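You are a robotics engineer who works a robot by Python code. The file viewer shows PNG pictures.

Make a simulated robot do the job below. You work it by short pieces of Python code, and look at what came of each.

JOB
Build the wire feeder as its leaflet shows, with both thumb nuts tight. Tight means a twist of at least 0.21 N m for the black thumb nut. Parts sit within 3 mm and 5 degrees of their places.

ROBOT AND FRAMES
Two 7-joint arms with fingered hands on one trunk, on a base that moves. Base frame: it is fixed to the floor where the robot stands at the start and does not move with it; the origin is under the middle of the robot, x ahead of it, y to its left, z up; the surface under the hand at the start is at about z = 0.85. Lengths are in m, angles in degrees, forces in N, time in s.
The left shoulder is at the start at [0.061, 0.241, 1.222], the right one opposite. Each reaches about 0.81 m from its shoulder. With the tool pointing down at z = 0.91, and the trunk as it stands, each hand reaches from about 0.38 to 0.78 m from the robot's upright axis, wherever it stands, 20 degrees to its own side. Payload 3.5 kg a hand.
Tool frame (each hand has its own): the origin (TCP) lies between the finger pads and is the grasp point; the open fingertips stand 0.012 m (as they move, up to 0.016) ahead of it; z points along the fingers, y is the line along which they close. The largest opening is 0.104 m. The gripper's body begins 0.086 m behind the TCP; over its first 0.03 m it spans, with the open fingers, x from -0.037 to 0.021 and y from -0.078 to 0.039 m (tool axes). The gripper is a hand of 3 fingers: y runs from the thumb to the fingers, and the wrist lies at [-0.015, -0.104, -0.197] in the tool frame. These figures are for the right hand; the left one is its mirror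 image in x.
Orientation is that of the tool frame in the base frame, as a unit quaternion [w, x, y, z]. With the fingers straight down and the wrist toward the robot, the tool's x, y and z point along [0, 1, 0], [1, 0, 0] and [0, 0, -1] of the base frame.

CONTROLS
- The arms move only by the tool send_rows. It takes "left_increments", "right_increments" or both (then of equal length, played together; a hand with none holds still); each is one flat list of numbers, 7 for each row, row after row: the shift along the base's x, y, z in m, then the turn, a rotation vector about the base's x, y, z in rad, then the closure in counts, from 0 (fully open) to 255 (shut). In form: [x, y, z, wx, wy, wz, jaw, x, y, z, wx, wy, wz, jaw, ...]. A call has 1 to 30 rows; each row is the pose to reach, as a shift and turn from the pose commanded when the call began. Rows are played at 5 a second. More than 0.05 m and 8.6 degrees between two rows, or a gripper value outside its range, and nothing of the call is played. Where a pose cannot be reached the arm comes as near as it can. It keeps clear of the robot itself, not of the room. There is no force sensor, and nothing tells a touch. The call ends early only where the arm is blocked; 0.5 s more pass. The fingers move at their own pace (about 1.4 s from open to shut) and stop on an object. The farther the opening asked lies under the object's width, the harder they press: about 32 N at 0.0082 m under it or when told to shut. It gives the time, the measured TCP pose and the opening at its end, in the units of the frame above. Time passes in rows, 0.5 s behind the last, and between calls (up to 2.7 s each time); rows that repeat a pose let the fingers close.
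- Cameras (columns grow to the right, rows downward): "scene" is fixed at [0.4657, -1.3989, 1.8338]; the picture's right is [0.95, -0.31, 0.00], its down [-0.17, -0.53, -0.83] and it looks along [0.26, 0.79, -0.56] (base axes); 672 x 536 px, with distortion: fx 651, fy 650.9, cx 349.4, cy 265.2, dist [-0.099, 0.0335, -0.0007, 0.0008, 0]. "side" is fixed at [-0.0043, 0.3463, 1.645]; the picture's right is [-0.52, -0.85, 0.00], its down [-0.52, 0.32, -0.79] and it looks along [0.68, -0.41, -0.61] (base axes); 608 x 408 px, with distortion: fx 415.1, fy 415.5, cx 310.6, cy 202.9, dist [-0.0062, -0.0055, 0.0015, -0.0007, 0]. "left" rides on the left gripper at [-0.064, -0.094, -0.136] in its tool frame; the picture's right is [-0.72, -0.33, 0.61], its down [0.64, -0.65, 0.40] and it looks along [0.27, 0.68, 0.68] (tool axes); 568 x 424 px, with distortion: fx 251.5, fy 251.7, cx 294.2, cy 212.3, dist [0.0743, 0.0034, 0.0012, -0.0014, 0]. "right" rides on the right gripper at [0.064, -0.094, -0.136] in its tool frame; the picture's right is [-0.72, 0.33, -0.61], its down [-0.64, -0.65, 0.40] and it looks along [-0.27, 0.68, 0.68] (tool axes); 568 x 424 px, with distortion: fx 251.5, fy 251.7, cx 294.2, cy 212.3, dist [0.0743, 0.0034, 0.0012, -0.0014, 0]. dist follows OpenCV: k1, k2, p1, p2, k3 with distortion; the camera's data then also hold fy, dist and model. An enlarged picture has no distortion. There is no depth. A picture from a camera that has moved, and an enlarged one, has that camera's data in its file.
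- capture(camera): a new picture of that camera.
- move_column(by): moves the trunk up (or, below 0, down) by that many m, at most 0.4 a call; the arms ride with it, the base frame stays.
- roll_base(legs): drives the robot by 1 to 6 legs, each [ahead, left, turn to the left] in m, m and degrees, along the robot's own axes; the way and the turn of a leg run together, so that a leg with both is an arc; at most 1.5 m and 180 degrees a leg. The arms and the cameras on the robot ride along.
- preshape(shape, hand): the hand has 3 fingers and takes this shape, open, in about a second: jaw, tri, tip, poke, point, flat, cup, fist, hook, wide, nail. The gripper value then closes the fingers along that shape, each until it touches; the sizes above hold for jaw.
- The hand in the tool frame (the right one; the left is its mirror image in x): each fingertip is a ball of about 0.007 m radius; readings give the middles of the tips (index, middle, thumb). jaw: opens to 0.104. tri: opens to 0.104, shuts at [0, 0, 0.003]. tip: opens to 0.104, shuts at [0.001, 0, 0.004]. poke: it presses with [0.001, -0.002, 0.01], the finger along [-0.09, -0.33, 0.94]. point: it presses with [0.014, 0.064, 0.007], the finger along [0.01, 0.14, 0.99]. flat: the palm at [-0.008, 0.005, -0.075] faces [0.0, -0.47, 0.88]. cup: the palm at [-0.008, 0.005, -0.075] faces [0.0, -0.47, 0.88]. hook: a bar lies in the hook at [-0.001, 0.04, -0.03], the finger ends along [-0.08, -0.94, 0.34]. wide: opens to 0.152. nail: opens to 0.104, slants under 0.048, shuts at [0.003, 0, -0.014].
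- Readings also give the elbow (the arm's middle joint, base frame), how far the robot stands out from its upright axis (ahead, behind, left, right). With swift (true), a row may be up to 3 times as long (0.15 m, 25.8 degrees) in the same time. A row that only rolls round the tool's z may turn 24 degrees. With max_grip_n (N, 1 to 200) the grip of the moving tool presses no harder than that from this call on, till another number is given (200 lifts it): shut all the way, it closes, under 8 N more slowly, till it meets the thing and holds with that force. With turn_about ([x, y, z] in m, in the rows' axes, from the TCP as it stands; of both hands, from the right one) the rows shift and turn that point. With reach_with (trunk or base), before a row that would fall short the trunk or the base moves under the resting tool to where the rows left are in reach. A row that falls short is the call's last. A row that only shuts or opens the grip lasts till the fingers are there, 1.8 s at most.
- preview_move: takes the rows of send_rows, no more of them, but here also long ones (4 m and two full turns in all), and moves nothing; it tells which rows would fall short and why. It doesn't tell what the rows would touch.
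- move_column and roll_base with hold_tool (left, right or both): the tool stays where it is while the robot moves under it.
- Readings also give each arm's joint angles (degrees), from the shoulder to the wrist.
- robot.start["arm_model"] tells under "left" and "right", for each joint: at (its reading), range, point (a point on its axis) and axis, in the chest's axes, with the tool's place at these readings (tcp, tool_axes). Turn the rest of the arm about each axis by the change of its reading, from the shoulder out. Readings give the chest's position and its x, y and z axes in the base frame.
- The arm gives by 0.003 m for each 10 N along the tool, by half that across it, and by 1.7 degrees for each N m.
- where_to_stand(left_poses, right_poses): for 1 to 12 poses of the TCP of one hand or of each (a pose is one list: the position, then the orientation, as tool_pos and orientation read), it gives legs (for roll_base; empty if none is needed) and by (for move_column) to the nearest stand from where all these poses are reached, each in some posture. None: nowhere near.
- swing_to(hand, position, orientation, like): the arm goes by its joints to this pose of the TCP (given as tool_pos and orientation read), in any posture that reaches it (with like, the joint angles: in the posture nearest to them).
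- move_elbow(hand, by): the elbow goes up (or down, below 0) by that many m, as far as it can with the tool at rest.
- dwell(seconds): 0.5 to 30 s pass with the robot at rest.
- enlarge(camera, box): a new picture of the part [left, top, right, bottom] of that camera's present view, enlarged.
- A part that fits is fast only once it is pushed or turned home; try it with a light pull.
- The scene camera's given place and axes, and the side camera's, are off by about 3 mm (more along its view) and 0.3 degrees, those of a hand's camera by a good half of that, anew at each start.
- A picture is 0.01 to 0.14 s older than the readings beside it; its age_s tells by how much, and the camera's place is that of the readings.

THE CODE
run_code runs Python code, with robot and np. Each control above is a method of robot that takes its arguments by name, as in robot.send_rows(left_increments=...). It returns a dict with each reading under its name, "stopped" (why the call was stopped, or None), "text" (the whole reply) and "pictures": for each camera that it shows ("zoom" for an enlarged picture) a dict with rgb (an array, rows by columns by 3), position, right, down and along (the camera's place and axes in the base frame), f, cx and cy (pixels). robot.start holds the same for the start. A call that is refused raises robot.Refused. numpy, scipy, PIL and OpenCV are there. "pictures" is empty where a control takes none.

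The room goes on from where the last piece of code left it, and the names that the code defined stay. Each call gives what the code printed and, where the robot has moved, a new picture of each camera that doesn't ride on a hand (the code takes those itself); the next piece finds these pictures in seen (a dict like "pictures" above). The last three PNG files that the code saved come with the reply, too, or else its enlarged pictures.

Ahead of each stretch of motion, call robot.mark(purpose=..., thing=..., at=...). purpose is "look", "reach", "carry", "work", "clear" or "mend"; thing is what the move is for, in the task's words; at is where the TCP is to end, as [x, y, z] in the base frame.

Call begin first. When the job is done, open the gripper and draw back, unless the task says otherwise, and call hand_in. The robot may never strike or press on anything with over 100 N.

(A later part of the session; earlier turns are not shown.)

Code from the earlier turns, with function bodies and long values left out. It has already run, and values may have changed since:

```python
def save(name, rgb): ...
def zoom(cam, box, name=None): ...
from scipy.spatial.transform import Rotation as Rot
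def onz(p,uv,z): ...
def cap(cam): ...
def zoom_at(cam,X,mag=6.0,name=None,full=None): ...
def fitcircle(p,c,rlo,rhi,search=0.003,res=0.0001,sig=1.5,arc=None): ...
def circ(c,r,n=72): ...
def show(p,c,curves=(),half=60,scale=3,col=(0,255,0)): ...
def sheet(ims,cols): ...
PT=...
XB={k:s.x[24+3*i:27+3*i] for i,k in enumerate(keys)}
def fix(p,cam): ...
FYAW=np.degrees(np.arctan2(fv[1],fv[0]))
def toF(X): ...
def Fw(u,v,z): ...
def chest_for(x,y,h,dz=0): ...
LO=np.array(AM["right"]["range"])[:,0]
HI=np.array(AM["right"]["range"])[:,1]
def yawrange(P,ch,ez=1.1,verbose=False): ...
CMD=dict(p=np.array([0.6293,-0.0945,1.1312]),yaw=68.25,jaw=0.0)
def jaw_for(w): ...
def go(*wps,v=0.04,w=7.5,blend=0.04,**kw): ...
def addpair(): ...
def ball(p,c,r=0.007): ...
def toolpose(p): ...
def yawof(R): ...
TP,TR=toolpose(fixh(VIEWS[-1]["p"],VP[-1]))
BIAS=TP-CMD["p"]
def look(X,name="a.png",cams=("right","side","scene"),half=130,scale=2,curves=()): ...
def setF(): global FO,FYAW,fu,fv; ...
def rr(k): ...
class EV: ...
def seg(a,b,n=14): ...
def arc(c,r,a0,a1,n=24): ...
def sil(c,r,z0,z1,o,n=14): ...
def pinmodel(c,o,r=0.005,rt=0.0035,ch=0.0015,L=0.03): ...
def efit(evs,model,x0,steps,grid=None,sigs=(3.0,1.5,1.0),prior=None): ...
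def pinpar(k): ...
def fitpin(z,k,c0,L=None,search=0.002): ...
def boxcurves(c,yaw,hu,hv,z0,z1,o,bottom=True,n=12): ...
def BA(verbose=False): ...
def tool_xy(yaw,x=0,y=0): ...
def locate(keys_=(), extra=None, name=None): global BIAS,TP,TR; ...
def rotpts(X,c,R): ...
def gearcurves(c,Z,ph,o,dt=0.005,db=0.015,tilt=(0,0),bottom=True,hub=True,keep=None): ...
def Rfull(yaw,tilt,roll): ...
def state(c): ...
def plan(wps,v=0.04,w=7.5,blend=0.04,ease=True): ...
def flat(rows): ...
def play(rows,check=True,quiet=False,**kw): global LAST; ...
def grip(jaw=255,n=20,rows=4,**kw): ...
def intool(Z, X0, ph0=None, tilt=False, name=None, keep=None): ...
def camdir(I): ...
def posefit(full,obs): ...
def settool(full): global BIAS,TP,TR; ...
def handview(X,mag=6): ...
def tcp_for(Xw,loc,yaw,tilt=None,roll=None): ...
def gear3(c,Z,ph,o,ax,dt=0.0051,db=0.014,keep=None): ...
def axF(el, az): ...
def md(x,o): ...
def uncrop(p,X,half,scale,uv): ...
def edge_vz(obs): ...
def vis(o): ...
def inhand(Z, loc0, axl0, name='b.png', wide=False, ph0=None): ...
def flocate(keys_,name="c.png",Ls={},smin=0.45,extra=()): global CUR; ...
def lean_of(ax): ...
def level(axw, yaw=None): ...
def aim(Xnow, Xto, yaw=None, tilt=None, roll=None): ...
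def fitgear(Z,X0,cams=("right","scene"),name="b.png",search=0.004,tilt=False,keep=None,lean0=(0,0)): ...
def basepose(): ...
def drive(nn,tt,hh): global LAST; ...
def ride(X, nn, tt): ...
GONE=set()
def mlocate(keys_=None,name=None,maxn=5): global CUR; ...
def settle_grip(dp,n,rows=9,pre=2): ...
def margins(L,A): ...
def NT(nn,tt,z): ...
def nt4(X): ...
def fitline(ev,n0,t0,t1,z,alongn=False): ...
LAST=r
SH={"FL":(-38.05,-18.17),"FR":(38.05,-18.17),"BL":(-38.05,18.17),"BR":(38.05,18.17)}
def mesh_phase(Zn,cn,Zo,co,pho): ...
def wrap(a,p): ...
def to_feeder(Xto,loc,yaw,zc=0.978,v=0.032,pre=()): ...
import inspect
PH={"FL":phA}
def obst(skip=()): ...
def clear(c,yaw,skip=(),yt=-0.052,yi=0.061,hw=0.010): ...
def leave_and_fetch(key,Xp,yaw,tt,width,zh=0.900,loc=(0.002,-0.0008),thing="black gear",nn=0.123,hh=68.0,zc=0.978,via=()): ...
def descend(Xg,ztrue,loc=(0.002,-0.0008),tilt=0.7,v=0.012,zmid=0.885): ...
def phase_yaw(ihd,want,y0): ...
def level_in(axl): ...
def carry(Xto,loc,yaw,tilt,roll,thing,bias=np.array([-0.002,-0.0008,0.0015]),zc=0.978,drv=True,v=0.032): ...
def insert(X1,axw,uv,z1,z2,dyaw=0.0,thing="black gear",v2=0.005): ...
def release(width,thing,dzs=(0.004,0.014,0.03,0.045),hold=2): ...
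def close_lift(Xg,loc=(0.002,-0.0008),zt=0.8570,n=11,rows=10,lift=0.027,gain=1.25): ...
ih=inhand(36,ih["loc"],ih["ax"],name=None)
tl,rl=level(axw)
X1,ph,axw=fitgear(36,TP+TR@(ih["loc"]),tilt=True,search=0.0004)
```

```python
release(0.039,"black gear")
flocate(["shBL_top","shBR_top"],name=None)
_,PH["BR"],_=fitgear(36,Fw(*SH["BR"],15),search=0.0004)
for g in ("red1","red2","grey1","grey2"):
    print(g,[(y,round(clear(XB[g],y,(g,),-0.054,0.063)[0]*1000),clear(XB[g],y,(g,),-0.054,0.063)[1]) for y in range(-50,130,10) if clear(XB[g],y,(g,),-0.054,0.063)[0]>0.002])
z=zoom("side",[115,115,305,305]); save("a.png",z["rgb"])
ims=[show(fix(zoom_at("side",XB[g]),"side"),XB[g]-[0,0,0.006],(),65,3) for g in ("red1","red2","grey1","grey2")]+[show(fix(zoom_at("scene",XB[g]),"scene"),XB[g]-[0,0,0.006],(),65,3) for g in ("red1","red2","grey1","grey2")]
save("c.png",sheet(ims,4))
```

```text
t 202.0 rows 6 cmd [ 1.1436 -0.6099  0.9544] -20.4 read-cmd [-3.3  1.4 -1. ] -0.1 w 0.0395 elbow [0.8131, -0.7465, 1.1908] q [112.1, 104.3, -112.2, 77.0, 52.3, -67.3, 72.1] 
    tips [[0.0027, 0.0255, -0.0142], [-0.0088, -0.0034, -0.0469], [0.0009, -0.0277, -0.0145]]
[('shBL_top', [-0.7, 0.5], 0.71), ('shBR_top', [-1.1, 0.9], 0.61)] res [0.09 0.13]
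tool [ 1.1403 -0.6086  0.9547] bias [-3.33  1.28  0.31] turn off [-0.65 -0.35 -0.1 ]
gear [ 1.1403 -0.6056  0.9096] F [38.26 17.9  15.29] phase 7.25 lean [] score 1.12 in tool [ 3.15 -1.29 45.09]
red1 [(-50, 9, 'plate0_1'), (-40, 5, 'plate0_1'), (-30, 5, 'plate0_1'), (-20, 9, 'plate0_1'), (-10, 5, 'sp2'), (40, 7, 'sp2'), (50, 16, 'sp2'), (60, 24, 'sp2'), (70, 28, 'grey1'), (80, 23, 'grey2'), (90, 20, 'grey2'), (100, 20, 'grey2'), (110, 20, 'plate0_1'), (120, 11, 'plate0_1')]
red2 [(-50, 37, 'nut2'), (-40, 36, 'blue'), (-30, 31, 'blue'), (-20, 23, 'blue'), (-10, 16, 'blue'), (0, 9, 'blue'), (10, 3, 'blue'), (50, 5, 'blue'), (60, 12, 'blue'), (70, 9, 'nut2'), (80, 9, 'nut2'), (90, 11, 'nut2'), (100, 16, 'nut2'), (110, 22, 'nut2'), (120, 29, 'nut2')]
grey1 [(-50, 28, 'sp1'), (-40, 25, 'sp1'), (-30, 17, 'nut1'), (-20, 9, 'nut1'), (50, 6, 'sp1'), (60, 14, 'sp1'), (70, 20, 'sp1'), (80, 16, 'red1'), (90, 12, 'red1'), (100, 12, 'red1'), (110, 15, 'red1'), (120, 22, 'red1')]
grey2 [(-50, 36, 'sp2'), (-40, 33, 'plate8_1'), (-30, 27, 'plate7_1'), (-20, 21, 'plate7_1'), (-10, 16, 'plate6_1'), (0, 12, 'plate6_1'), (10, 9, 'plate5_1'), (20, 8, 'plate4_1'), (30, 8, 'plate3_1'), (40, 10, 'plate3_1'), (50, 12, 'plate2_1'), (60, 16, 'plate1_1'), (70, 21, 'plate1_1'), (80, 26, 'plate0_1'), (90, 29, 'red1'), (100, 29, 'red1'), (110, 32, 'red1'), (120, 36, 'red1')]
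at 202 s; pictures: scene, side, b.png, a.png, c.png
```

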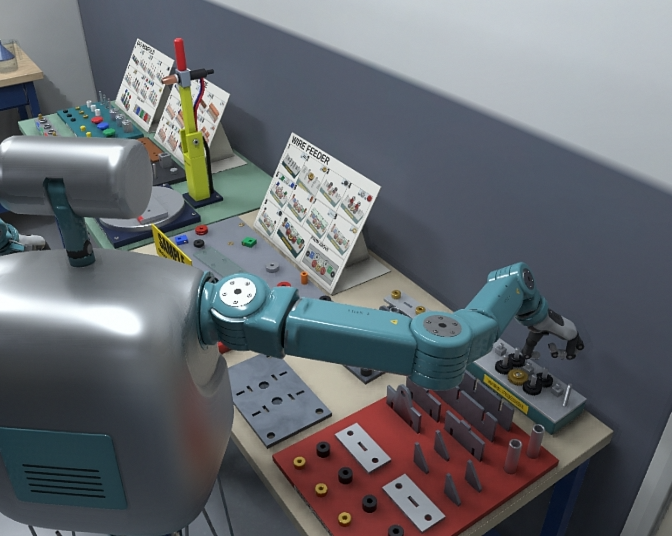

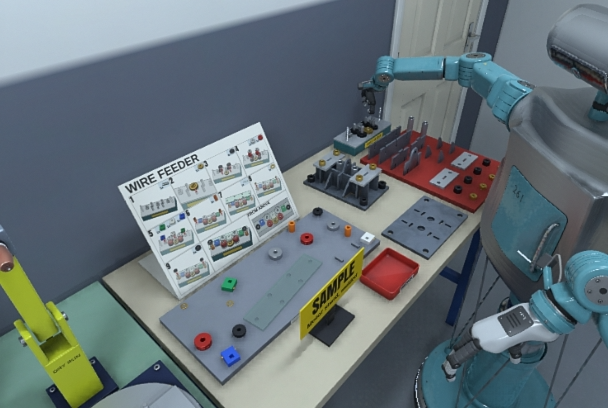

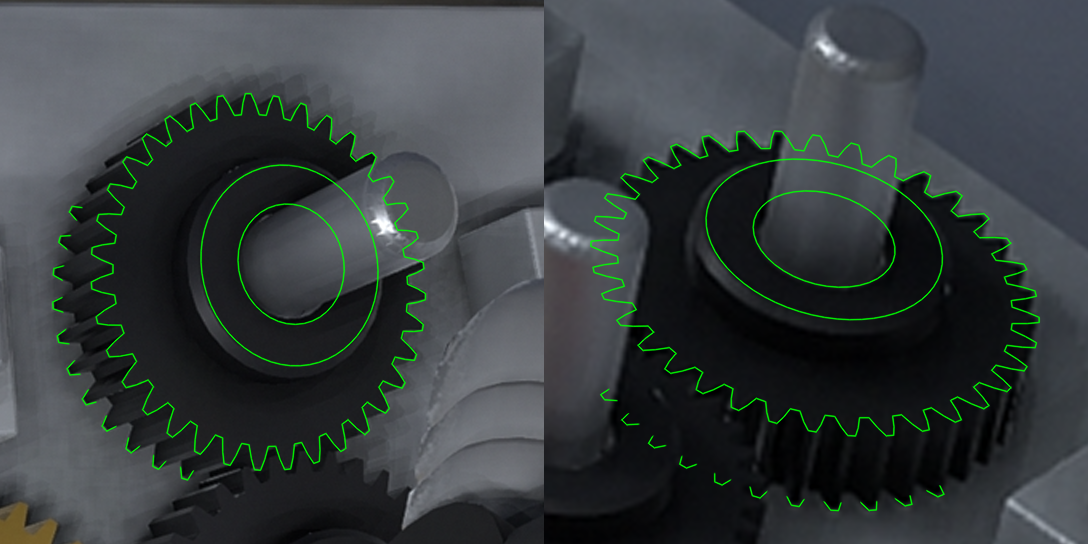

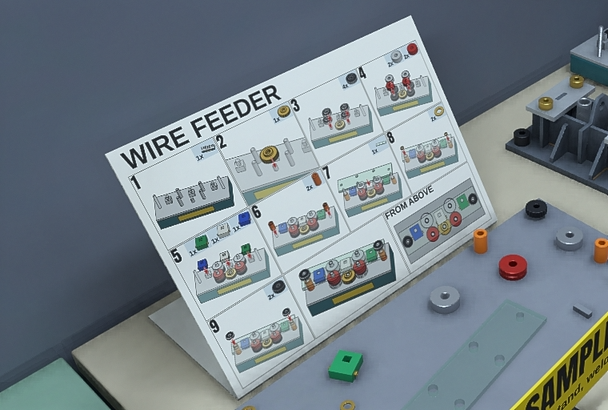

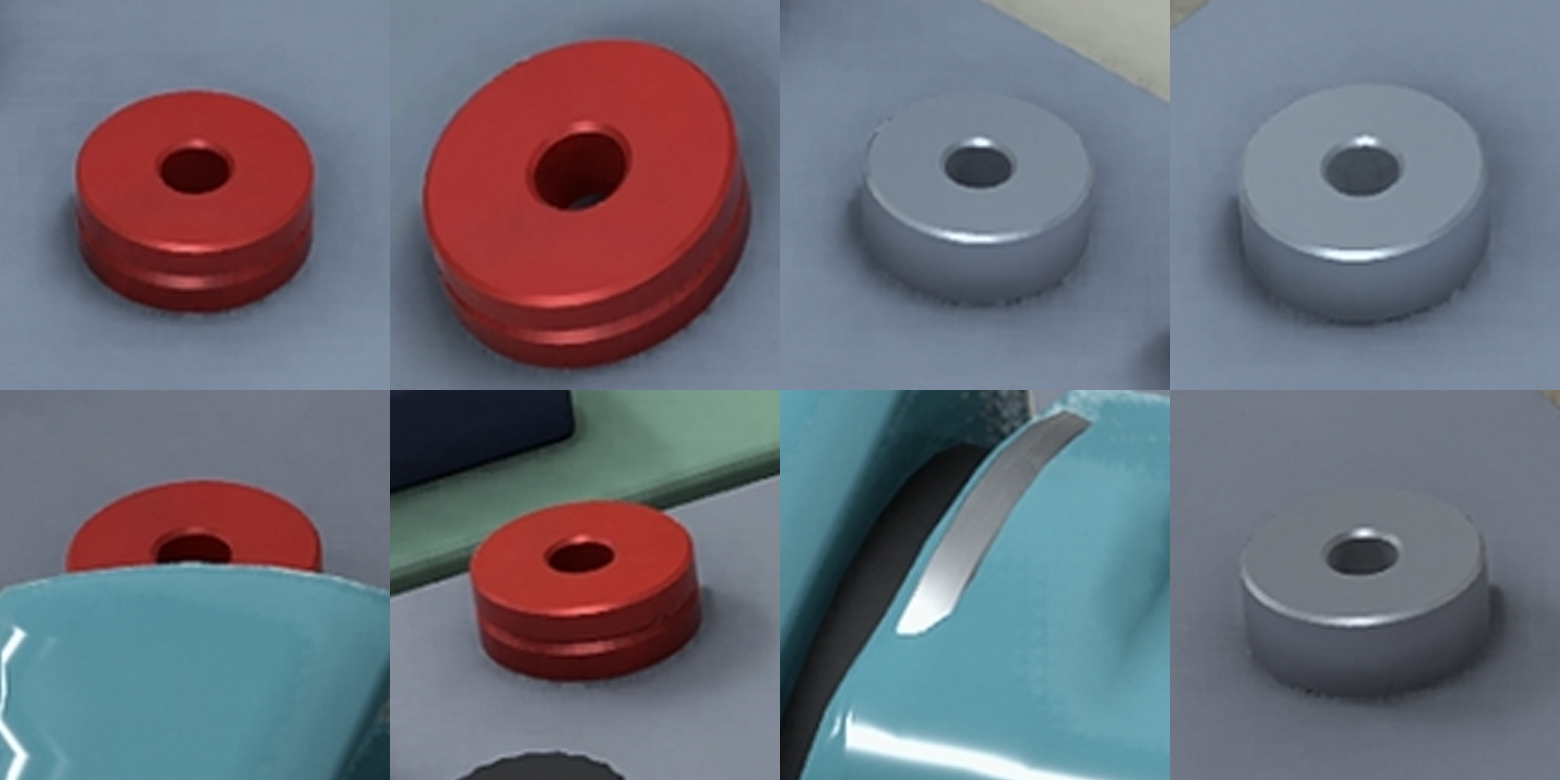

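```python
print(LO,HI)
ch=chest_for(*basepose())
for g in ("grey1","red1","grey2"): print(g,yawrange(np.r_[XB[g][:2],0.878],ch))
for k in SH: print(k,yawrange(Fw(*SH[k],38),ch))
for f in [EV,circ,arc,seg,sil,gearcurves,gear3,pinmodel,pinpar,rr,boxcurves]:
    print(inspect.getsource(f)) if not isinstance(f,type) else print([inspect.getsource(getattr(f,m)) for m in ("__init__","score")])
print(PT)
```

```text
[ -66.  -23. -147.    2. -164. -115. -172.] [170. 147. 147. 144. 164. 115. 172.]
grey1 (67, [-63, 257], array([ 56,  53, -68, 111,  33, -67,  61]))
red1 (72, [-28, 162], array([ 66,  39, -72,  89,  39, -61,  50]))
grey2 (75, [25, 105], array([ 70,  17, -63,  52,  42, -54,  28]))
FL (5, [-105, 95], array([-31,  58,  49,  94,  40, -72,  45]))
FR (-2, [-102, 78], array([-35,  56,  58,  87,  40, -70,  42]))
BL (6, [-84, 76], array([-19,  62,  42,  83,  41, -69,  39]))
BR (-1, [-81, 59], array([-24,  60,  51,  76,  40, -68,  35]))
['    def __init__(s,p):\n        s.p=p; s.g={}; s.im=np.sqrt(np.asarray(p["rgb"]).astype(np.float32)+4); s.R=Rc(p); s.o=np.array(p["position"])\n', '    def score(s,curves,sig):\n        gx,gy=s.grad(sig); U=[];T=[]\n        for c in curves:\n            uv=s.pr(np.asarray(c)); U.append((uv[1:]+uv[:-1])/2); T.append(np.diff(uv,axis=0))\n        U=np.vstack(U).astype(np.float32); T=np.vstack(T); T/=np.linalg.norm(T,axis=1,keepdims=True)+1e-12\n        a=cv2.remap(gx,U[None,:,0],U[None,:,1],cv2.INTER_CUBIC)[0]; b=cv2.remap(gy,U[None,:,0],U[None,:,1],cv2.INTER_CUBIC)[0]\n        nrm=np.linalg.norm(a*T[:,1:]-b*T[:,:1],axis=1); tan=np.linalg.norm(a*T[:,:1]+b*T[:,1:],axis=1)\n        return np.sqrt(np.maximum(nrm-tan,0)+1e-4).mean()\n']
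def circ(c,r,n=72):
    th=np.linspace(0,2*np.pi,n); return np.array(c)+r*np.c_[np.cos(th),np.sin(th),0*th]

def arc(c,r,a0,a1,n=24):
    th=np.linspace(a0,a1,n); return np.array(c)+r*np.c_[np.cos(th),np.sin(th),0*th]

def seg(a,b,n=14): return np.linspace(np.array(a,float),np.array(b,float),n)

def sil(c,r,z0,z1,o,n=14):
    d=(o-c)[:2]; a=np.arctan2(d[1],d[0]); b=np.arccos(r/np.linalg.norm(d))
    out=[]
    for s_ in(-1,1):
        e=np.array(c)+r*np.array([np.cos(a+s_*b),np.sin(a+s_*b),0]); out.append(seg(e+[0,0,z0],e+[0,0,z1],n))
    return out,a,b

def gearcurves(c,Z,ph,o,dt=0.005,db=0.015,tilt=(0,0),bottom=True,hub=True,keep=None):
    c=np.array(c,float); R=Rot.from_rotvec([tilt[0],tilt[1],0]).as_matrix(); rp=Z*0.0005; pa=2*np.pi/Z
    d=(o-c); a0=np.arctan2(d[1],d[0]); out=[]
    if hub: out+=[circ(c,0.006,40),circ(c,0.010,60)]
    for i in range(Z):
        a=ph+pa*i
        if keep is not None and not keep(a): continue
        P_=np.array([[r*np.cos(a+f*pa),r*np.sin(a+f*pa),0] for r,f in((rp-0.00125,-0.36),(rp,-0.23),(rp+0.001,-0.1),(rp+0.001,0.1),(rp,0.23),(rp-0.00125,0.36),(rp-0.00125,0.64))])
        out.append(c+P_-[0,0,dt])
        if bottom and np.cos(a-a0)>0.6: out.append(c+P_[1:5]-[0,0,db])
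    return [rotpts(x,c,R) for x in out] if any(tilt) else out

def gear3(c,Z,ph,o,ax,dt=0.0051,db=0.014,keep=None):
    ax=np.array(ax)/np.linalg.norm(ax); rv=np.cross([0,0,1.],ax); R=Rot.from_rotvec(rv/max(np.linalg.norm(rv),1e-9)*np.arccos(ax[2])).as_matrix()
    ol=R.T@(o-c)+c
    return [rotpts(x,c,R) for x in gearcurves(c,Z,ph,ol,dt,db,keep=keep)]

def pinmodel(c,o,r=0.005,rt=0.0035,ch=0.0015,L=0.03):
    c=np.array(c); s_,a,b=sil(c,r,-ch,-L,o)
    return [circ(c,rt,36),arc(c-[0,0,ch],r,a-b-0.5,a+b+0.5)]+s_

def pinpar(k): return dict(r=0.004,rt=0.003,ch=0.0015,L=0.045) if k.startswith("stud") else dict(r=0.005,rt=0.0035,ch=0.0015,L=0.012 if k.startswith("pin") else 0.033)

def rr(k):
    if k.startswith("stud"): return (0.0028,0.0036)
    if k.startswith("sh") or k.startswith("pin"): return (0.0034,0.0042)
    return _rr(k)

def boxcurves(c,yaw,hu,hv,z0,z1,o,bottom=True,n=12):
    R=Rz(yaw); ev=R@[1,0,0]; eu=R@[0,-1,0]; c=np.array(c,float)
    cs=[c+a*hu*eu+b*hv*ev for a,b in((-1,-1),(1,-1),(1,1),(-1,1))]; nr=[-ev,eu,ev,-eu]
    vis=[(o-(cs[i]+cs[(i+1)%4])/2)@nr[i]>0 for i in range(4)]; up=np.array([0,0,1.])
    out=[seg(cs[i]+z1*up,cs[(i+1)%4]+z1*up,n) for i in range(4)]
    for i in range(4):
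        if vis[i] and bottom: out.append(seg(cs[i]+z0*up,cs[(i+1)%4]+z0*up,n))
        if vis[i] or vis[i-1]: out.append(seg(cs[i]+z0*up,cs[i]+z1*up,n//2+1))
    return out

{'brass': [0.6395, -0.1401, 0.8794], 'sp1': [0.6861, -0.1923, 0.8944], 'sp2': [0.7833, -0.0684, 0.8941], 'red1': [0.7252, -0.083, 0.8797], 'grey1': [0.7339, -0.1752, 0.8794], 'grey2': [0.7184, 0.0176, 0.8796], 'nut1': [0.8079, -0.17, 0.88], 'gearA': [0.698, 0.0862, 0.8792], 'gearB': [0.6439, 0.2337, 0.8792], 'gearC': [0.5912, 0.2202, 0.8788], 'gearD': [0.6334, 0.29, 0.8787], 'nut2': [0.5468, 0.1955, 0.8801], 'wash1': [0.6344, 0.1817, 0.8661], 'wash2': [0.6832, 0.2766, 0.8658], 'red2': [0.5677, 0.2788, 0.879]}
at 202 s; pictures: none, as the robot has not moved
```

```python
JL=(-0.0026,-0.001)
def reach(Xp,yaw,width,zh,loc,thing,zc=0.985,shape=None,v=0.045,bias=np.array([-0.002,0.001,0.001])):
    h=np.r_[Xp[:2],0]-tool_xy(yaw,*loc); h[2]=zh; h=h-bias; p0=CMD["p"]
    robot.mark(purpose="reach",thing=thing,at=[float(x) for x in h])
    j=jaw_for(width) if shape is None else CMD["jaw"]
    go(dict(p=[p0[0],p0[1],zc],v=0.025),dict(p=[h[0],h[1],zc],yaw=yaw,jaw=j,tilt=0.0,roll=0.0,v=v),dict(p=h,v=0.03),blend=0.03)
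    if shape: setshape(shape)
def setshape(shape):
    global LAST
    r=robot.preshape(shape=shape,hand="right"); LAST=r; CMD["jaw"]=0.0; print(r["t"],r["right_shape"],r["right_width"],r["stopped"],r["right_fingertips"])
reach(XB["grey1"],-30,0.05,0.930,JL,"grey roller",zc=0.98,shape="jaw")
mlocate()
def rollermodel(c,o,ax=(0,0,1.),R=0.018,H=0.015,ch=0.0008,rb=0.0061,bottom=True):
    ax=np.array(ax,float)/np.linalg.norm(ax); rv=np.cross([0,0,1.],ax); Rm=Rot.from_rotvec(rv/max(np.linalg.norm(rv),1e-9)*np.arccos(ax[2])).as_matrix()
    c=np.array(c,float); ol=Rm.T@(o-c)+c
    s_,a,b=sil(c,R,-ch,-H+ch,ol,n=10)
    out=[circ(c,rb,40),circ(c,R-ch,100)]+s_
    if bottom: out.append(arc(c-[0,0,H-ch],R,a-b,a+b,40))
    return [rotpts(x,c,Rm) for x in out]
z=handview(XB["grey1"]-[0,0,0.005],5)
save("a.png",show(z,XB["grey1"]-[0,0,0.005],rollermodel(XB["grey1"],z["position"]),130,3))
save("b.png",cap("right")["rgb"])
```

```text
t 205.8 rows 17 cmd [ 0.7303 -0.1764  0.929 ] -30.0 read-cmd [-2.   0.  -0.3] 0.16 w 0.0397 elbow [0.7484, -0.3625, 1.2249] q [101.5, 24.0, -115.3, 81.8, 82.4, -101.7, 154.7] 
    tips [[0.0027, 0.0255, -0.0142], [-0.0088, -0.0034, -0.0469], [0.0009, -0.0277, -0.0145]]
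206.7 jaw 0.0926 None [[0.0052, 0.0563, 0.0026], [-0.0111, 0.0507, 0.0048], [0.0017, -0.0579, 0.0021]]
[('nut1', [0.7, 0.3], 0.58), ('red1', [0.5, 0.5], 0.81), ('sp2', [0.9, 0.6], 0.62)] res [0.04 0.05 0.14]
tool [ 0.7279 -0.1757  0.9285] bias [-2.4   0.78 -0.51] turn off [-0.61  0.01  0.18]
at 209 s; pictures: scene, side, a.png, b.png
```

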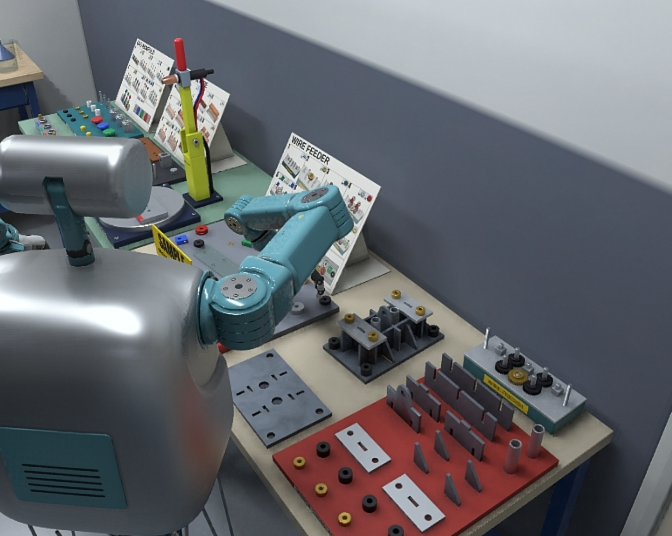

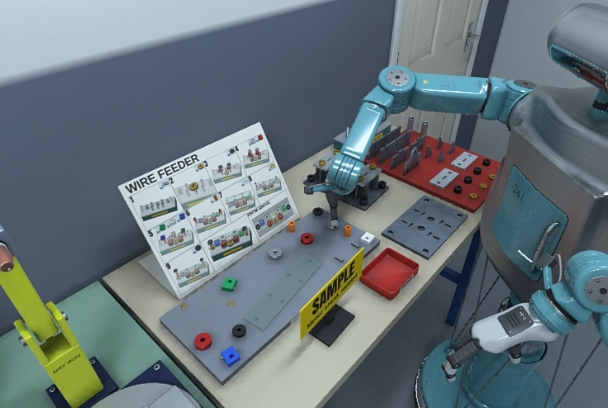

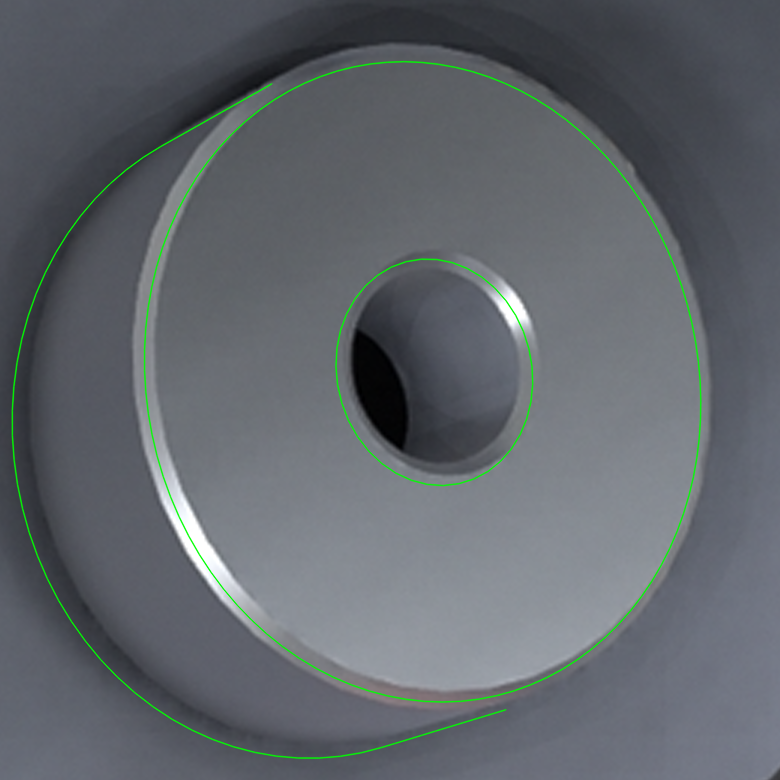

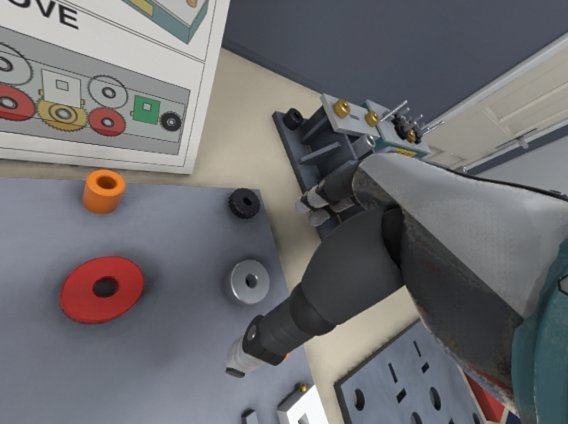

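```python
def rollermodel(c,o,ax=(0,0,1.),R=0.018,H=0.015,ch=0.001,rb=0.0061,bottom=True):
    ax=np.array(ax,float)/np.linalg.norm(ax); rv=np.cross([0,0,1.],ax); Rm=Rot.from_rotvec(rv/max(np.linalg.norm(rv),1e-9)*np.arccos(ax[2])).as_matrix()
    c=np.array(c,float); ol=Rm.T@(o-c)+c
    s_,a,b=sil(c,R,-ch,-H+ch,ol,n=10)
    out=[circ(c,rb,40),circ(c,R-ch,100),arc(c-[0,0,ch],R,a-b,a+b,40)]+s_
    if bottom: out.append(arc(c-[0,0,H-ch],R,a-b,a+b,40))
    return [rotpts(x,c,Rm) for x in out]
ims=[]
for g in ("grey1","red1"):
    z=handview(XB[g]-[0,0,0.005],4); e=EV(z)
    md=lambda x,o: rollermodel([x[0],x[1],0.8806],o,R=x[2],H=x[3],ch=x[4],rb=x[5])
    x,s_=efit([e],md,[XB[g][0]+0.0003,XB[g][1]-0.0003,0.018,0.0145,0.001,0.0061],[0.0003]*6,sigs=(2,1.2))
    print(g,x*1000,s_); ims.append(show(z,XB[g]-[0,0,0.005],md(x,e.o),190,2))
save("a.png",sheet(ims,2))
save("b.png",zoom("right",[0,0,230,175])["rgb"])
```

```text
grey1 [ 726.7653 -177.8043   18.0691   12.5224    0.8192    5.9701] 0.9397928009474785
red1 [717.2331 -84.9051  17.9061  13.0905   0.0205   6.0745] 0.9968433413025891
at 213 s; pictures: a.png, b.png
```

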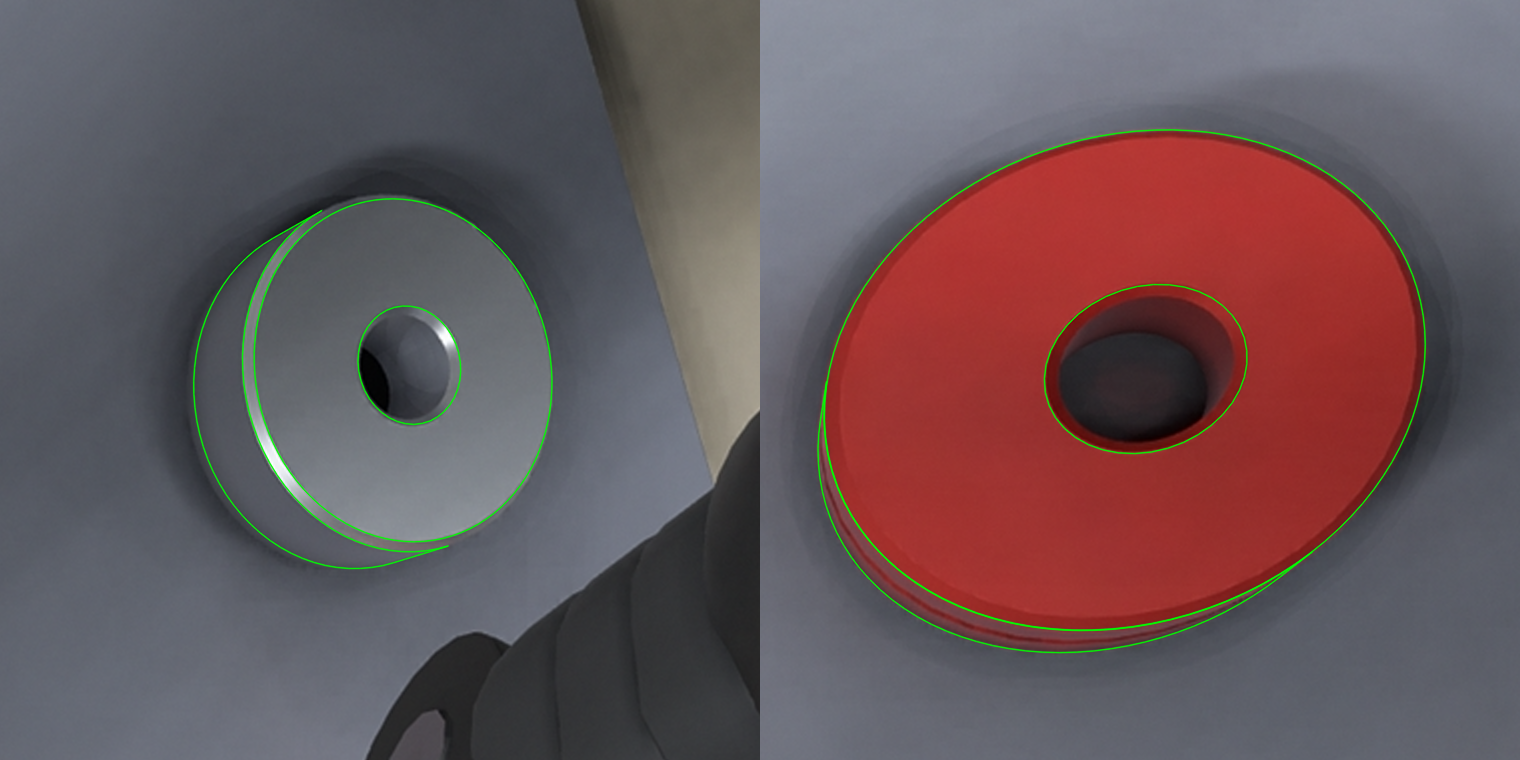

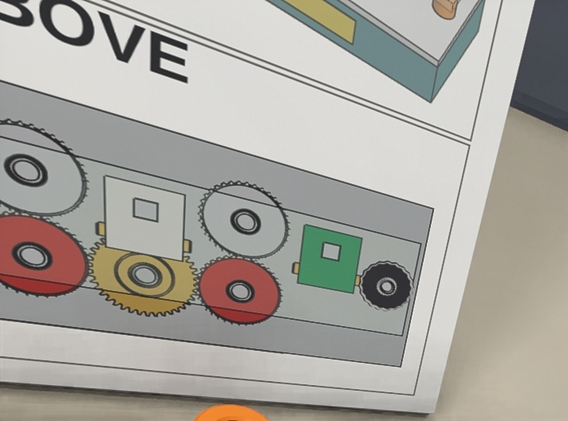

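```python
ims=[]
for g,cams in (("red1",("right","side")),("grey2",("side","scene")),("red2",("side","scene"))):
    zs=[handview(XB[g]-[0,0,0.005],4) if c=="right" else fix(zoom_at(c,XB[g]),c) for c in cams]; es=[EV(z) for z in zs]
    md=lambda x,o: rollermodel(x[:3],o,R=0.018,H=x[3],ch=0.0008,rb=0.006)
    x,s_=efit(es,md,[*XB[g][:2],0.880,0.014],[0.0003]*4,sigs=(2,1.2))
    print(g,x*1000,s_,(x[2]-x[3])*1000); ims+=[show(z,XB[g]-[0,0,0.005],md(x,e.o),*((190,1) if c=="right" else (63.4,3)))[:380,:380] for z,e,c in zip(zs,es,cams)]
save("a.png",sheet(ims,3))
```

```text
red1 [717.4055 -84.9517 880.3304  14.0275] 1.8817551294990147 866.3028932057193
grey2 [704.24    18.614  885.7551  15.4024] 0.9434375474107398 870.3527750601709
red2 [555.9672 268.4112 880.051   13.8146] 2.2082870881604073 866.2363530604862
at 218 s; pictures: a.png
```

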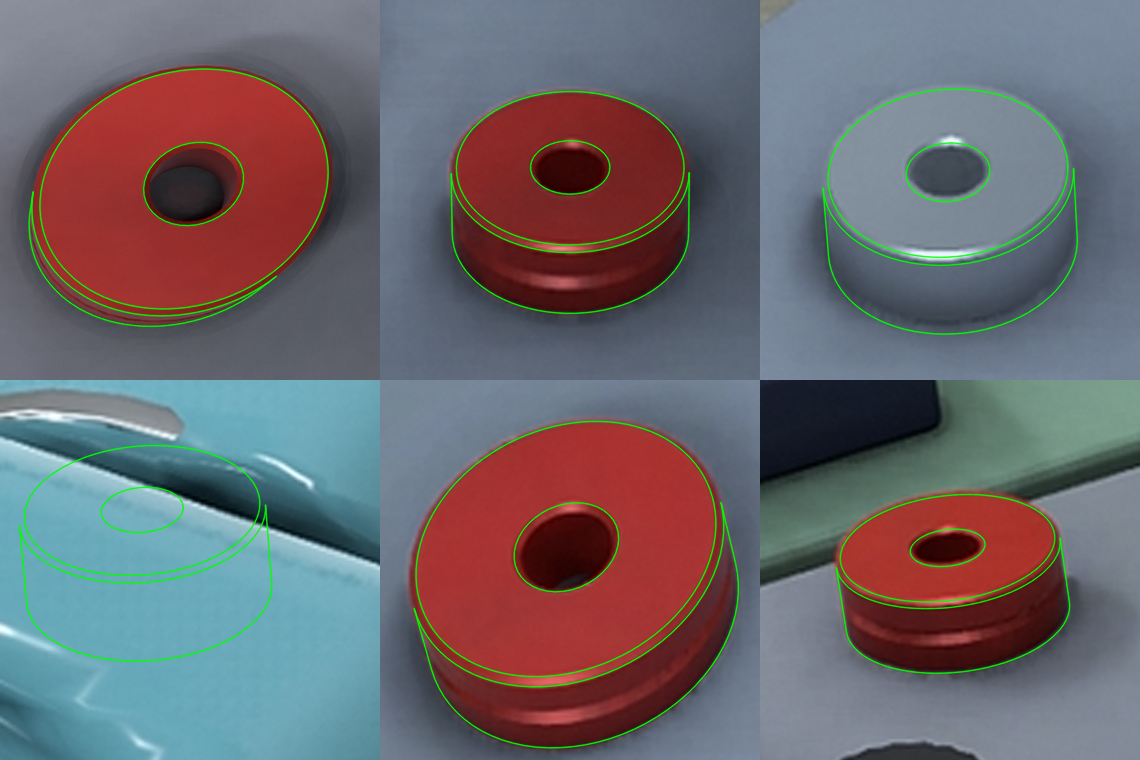

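```python
ROL=lambda c,o,ax: rollermodel(c,o,ax,H=0.0138,ch=0.0008,rb=0.006)
def fitpart(model,X0,cams=("right","scene"),ax0=(0,0,1.),tilt=False,search=0.002,dsearch=0.002,fixz=False,name="b.png",mag=5,off=0.005,half=(180,72)):
    X0=np.array(X0,float); ax0=np.array(ax0,float)
    zs_=[handview(X0-[0,0,off],mag) if c=="right" else fix(zoom_at(c,X0-[0,0,off]),c) for c in cams]; evs=[EV(z) for z in zs_]
    v=(X0-evs[0].o)/np.linalg.norm(X0-evs[0].o); a=np.cross(v,[0,0,1.]); a/=np.linalg.norm(a); b=np.cross(v,a)
    if fixz: b=np.cross([0,0,1.],a); v=v*0
    def axis(y): w_=np.array([ax0[0]+y[3],ax0[1]+y[4],0]); w_[2]=np.sqrt(1-w_@w_); return w_
    full=lambda y: np.r_[y,np.zeros(5-len(y))]
    md=lambda y,o: model(X0+y[0]*a+y[1]*b+full(y)[2]*v,o,axis(full(y)))
    g=np.arange(-search,search+1e-6,0.0004)
    y,s_=efit(evs[:1],md,[0,0],[0.0003]*2,grid=[g,g],sigs=(3,1.5))
    if not fixz:
        ds=np.arange(-dsearch,dsearch+1e-6,0.0002); S=[sum(e.score(md(np.r_[y,d],e.o),1.2) for e in evs) for d in ds]
        y=np.r_[y,ds[int(np.argmax(S))]]
        if tilt: y=np.r_[y,0,0]
        y,s_=efit(evs,md,y,np.array([0.0002,0.0002,0.0004,0.015,0.015])[:len(y)],sigs=(2,1.3,1.0))
    y=full(y); X=X0+y[0]*a+y[1]*b+y[2]*v; axw=axis(y)
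    print("part",X,"F",toF(X).round(2),"lean",np.degrees(axw[:2]).round(2),"score",[round(float(e.score(md(y,e.o),1.0)),2) for e in evs],"in tool",(TR.T@(X-TP)*1000).round(2))
    if name: save(name,sheet([show(z,X-[0,0,off],md(y,e.o),*((half[0],288/half[0]) if cm=="right" else (half[1],288/half[1]))) for z,e,cm in zip(zs_,evs,cams)],len(cams)))
    return X,axw
for g in ("red1","red2","grey1","grey2"): XB[g]=np.r_[XB[g][:2],0.8801]
Xg,_=fitpart(ROL,XB["grey1"],cams=("right",),fixz=True,name=None)
def descend(Xg,ztrue,loc=(0.002,-0.0008),tilt=0.7,v=0.012,zmid=0.885,width=None,v1=None):
    T=np.r_[Xg[:2],0]-tool_xy(CMD["yaw"],*loc); T[2]=ztrue
    c=T-BIAS; j=CMD["jaw"] if width is None else jaw_for(width)
    return go(dict(p=[c[0],c[1],max(c[2],min(zmid,CMD["p"][2]))],tilt=tilt,jaw=j,v=v1 or v),dict(p=c,v=v),blend=0.004)
descend(Xg,0.8815,loc=JL,tilt=0.0,zmid=0.902,width=0.052,v1=0.008,v=0.008)
mlocate()
Xg2,_=fitpart(ROL,Xg,cams=("right",),fixz=True)
_=look(XB["grey1"])
```

```text
part [ 0.7269 -0.178   0.8801] F [-498.67 -237.95  -14.2 ] lean [0. 0.] score [0.88] in tool [-2.15  0.02 48.41]
t 222.8 rows 8 cmd [ 0.7314 -0.1771  0.882 ] -30.0 read-cmd [-2.3  2.1 -1. ] 0.16 w 0.0515 elbow [0.7446, -0.3625, 1.1965] q [95.9, 22.4, -116.2, 77.8, 79.0, -97.9, 155.0] 
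    tips [[0.0069, 0.0331, 0.0038], [-0.0116, 0.0327, 0.004], [0.0005, -0.0347, 0.0031]]
[('nut1', [-0.2, 0.6], 0.64), ('red1', [-0.1, 0.6], 0.85), ('sp2', [-0.2, 0.6], 0.69)] res [0.03 0.03 0.04]
tool [ 0.7291 -0.175   0.8813] bias [-2.3   2.1  -0.67] turn off [-0.66 -0.13  0.17]
part [ 0.7268 -0.178   0.8801] F [-498.74 -237.99  -14.2 ] lean [0. 0.] score [0.72] in tool [-3.77 -0.52  1.28]
at 223 s; pictures: scene, side, b.png, a.png
```

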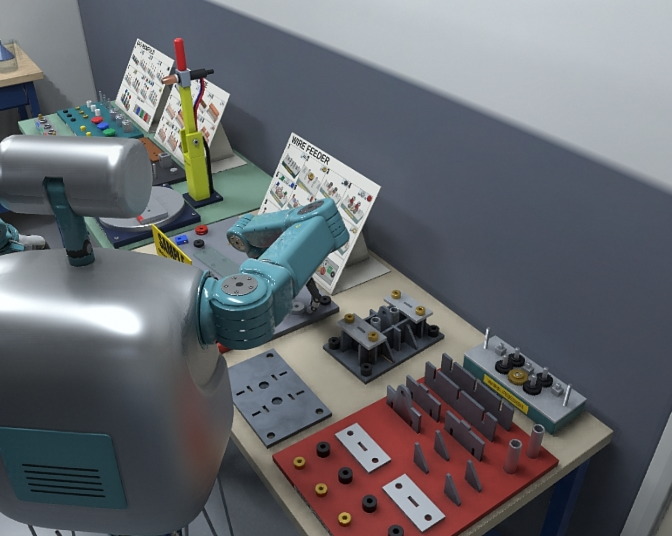

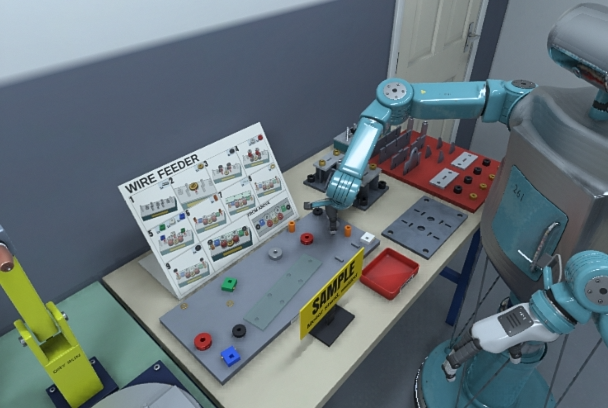

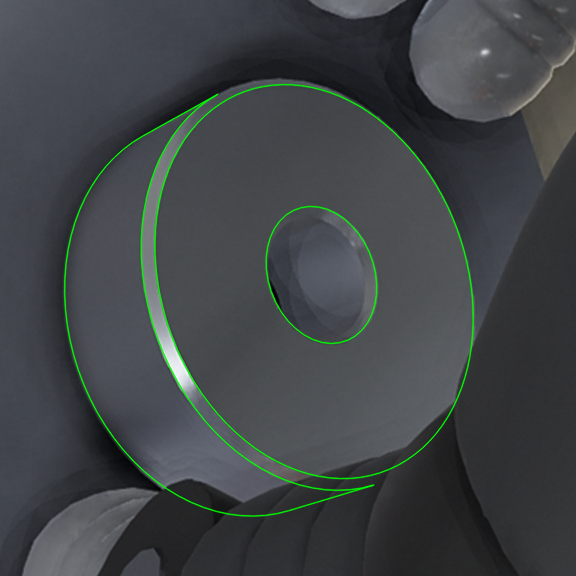

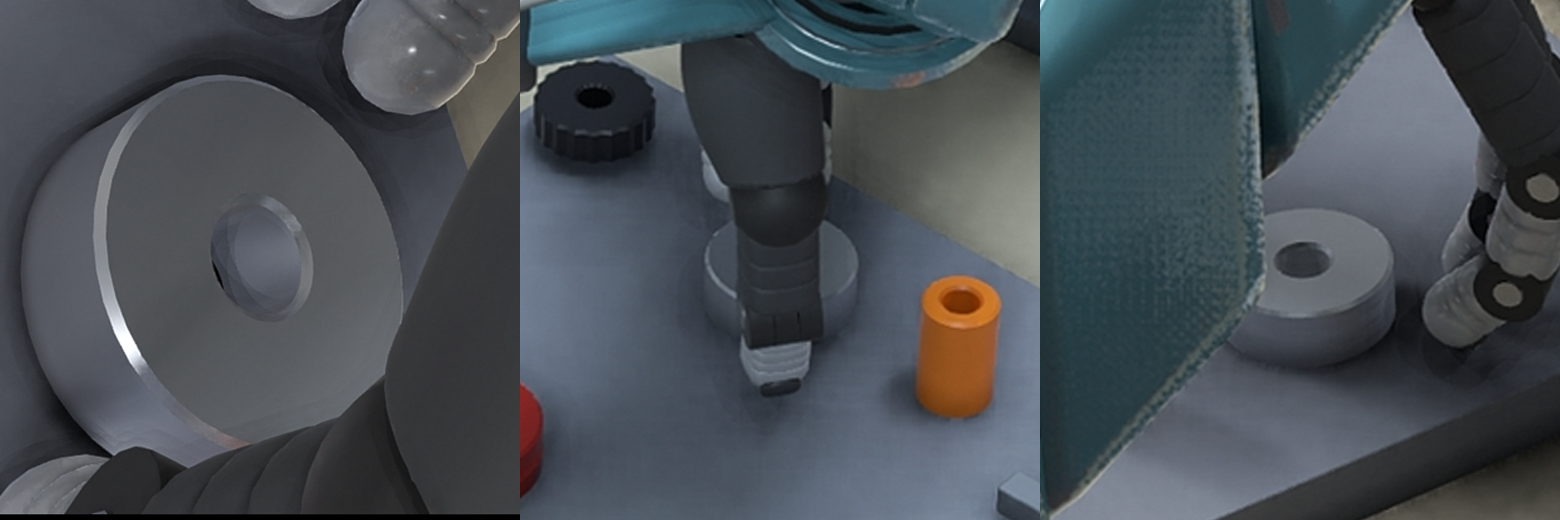

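```python
close_lift(Xg2,loc=JL,zt=0.8785,n=14,rows=9)
mlocate()
X1,axw=fitpart(ROL,TP+TR@np.array([-0.0026,-0.001,-0.001]),cams=("right",),tilt=True)
L1=TR.T@(X1-TP); A1=TR.T@axw
def tipsinfo(L,A):
    tips=np.array(LAST["right_fingertips"]); print("   tips under top mm",(-(tips-L)@A*1000).round(1),"radial",(np.linalg.norm(np.cross(tips-L,A),axis=1)*1000).round(1))
tipsinfo(L1,A1)
```

```text
dp [-0.3187 -1.5039 -2.8459]
t 226.6 rows 11 cmd [ 0.7311 -0.1786  0.8792] -30.0 read-cmd [-2.6  2.3  0.4] 0.16 w 0.0273 elbow [0.7423, -0.3614, 1.1969] q [95.6, 22.5, -116.2, 78.3, 78.8, -97.8, 155.6] 
    tips [[0.0065, 0.0205, 0.0043], [-0.0116, 0.0203, 0.0038], [0.0002, -0.0229, 0.0029]]
t 228.1 rows 6 cmd [ 0.7311 -0.1786  0.9062] -30.0 read-cmd [-1.6  2.  -1.3] 0.16 w 0.0271 elbow [0.7473, -0.3623, 1.2142] q [99.2, 23.4, -116.1, 80.6, 81.0, -99.7, 155.3] 
    tips [[0.0065, 0.0205, 0.0043], [-0.0116, 0.0203, 0.0038], [0.0002, -0.0229, 0.0029]]
[('nut1', [0.1, 1.2], 0.62), ('red1', [0.5, 0.8], 0.84), ('sp2', [0.1, 0.8], 0.66)] res [0.02 0.07 0.04]
tool [ 0.7281 -0.1762  0.9055] bias [-2.98  2.41 -0.67] turn off [-0.64 -0.04  0.17]
part [ 0.7274 -0.1762  0.9074] F [-500.24 -236.84   13.13] lean [ 0.05 -0.05] score [0.68] in tool [-0.4  -0.59 -1.94]
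   tips under top mm [6.2 5.5 5. ] radial [22.2 23.8 22.3]
at 228 s; pictures: scene, side, b.png
```

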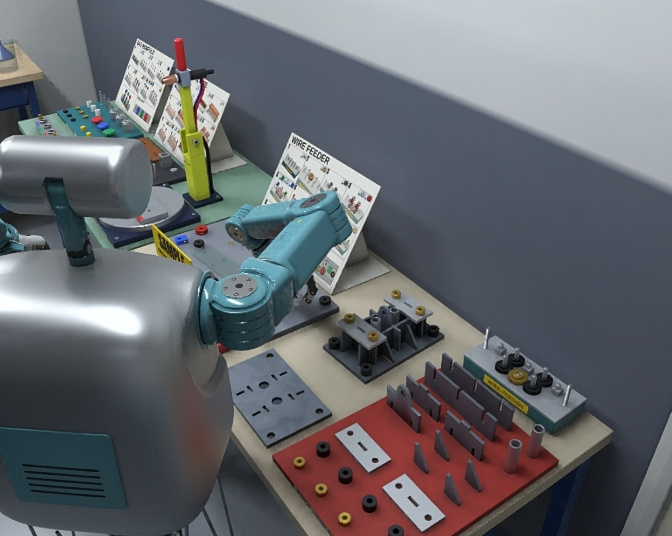

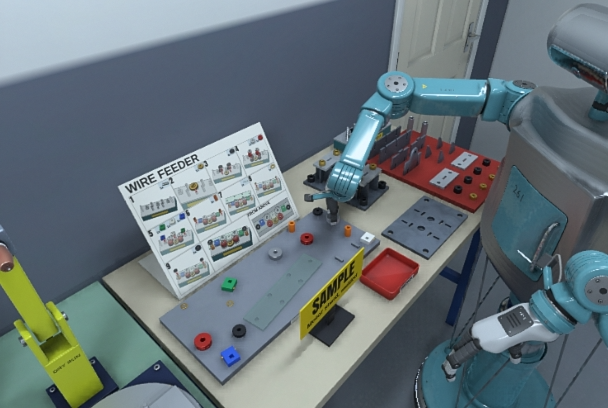

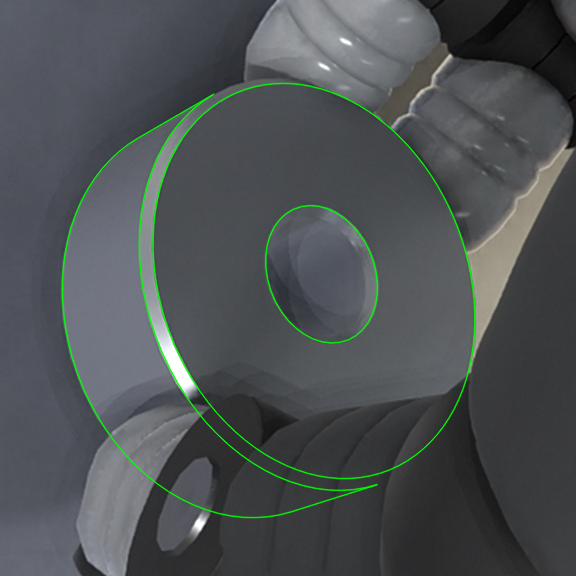

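```python
GONE.add("grey1")
L1=L1+[-0.0003,0.0004,0.0006]
carry(Fw(*SH["BR"],58.5),L1,FYAW-44,0,0,"grey roller",bias=np.array([-0.0036,0.0008,-0.0008]),zc=0.990,drv=False,v=0.038)
flocate(["shBL_top","shFL_top"],Ls={"shFL_top":0.02,"shBL_top":0.02})
X1,axw=fitpart(ROL,TP+TR@L1,tilt=True)
```

```text
t 233.1 rows 23 cmd [ 1.1446 -0.6056  0.9523] -25.4 read-cmd [-2.6  0.3  1.2] -0.3 w 0.0001 elbow [0.8181, -0.7377, 1.1839] q [122.8, 102.9, -120.4, 75.3, 49.5, -72.2, 75.7] 
    tips [[0.0074, 0.0031, 0.0042], [-0.0108, 0.0014, 0.0033], [-0.0004, -0.0034, 0.0027]]
[('shBL_top', [0.9, 0.8], 0.79), ('shFL_top', [0.7, 1.0], 0.79)] res [0.08 0.09]
tool [ 1.1418 -0.6054  0.954 ] bias [-2.81  0.14  1.77] turn off [-0.63 -0.07 -0.12]
part [ 1.1419 -0.607   0.9571] F [40.06 18.95 62.77] lean [ 0.85 -1.84] score [0.2, 0.26] in tool [-1.38  0.8  -3.02]
at 235 s; pictures: scene, side, c.png, b.png
```

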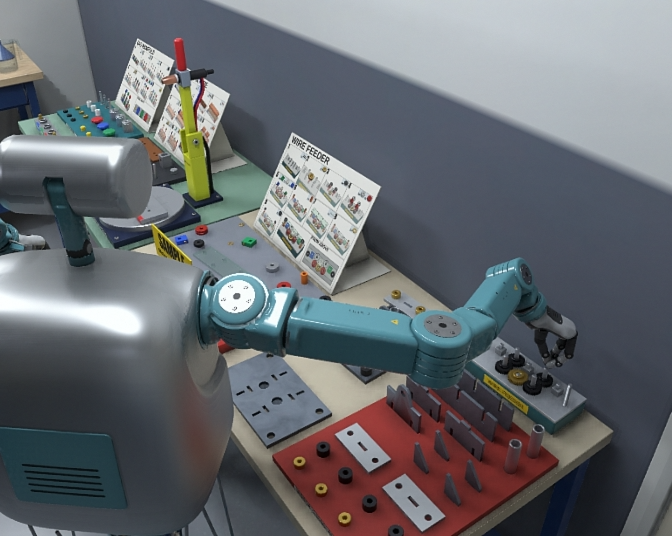

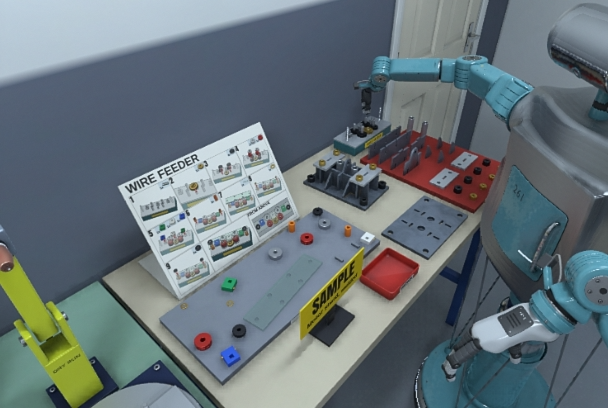

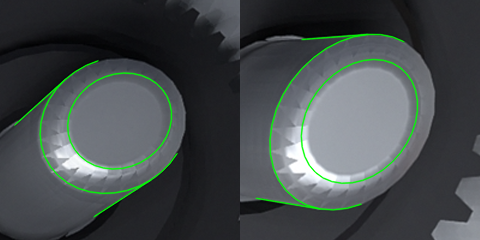

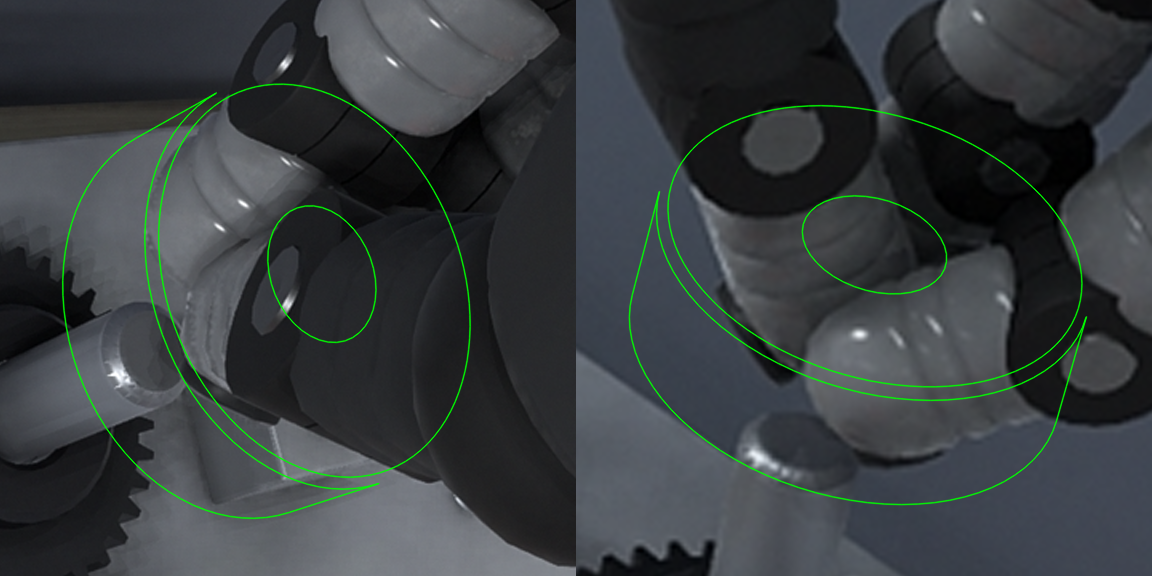

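```python
ps=fix(cap("side"),"side")
X0=onz(ps,(325,222),0.8801); print(X0)
Xg,_=fitpart(ROL,X0,cams=("side",),fixz=True,search=0.005)
XB["grey1"]=Xg; GONE.discard("grey1")
for k in ("nut1","sp1","sp2","red1"):
    z=fix(zoom_at("side",XB[k]),"side"); c,r_,s_=fitcircle(z,XB[k],*rr(k),search=0.003); print(k,((c-XB[k])*1000).round(1),round(s_,2))
z=fix(zoom_at("side",Xg,mag=4),"side"); save("a.png",z["rgb"])
g="grey1"; print([(y,round(clear(XB[g],y,(g,),-0.054,0.063)[0]*1000),clear(XB[g],y,(g,),-0.054,0.063)[1]) for y in range(-50,130,10)])
```

```text
[ 0.7449 -0.1621  0.8801]
part [ 0.7442 -0.1597  0.8801] F [-510.56 -215.62  -14.2 ] lean [0. 0.] score [0.65] in tool [ 231.34 -551.38   68.49]
nut1 [ 0.3 -0.2  0. ] 0.5
sp1 [ 0.  -0.1  0. ] 0.62
sp2 [ 0.3 -0.1  0. ] 0.63
red1 [ 0.5 -0.3  0. ] 0.63
[(-50, 10, 'nut1'), (-40, 2, 'nut1'), (-30, -8, 'nut1'), (-20, -17, 'nut1'), (-10, -21, 'nut1'), (0, -13, 'nut1'), (10, -3, 'nut1'), (20, 5, 'nut1'), (30, 11, 'sp1'), (40, 14, 'sp1'), (50, 18, 'sp1'), (60, 25, 'sp2'), (70, 23, 'sp2'), (80, 15, 'red1'), (90, 7, 'red1'), (100, 1, 'red1'), (110, -2, 'red1'), (120, 1, 'red1')]
at 240 s; pictures: b.png, a.png
```

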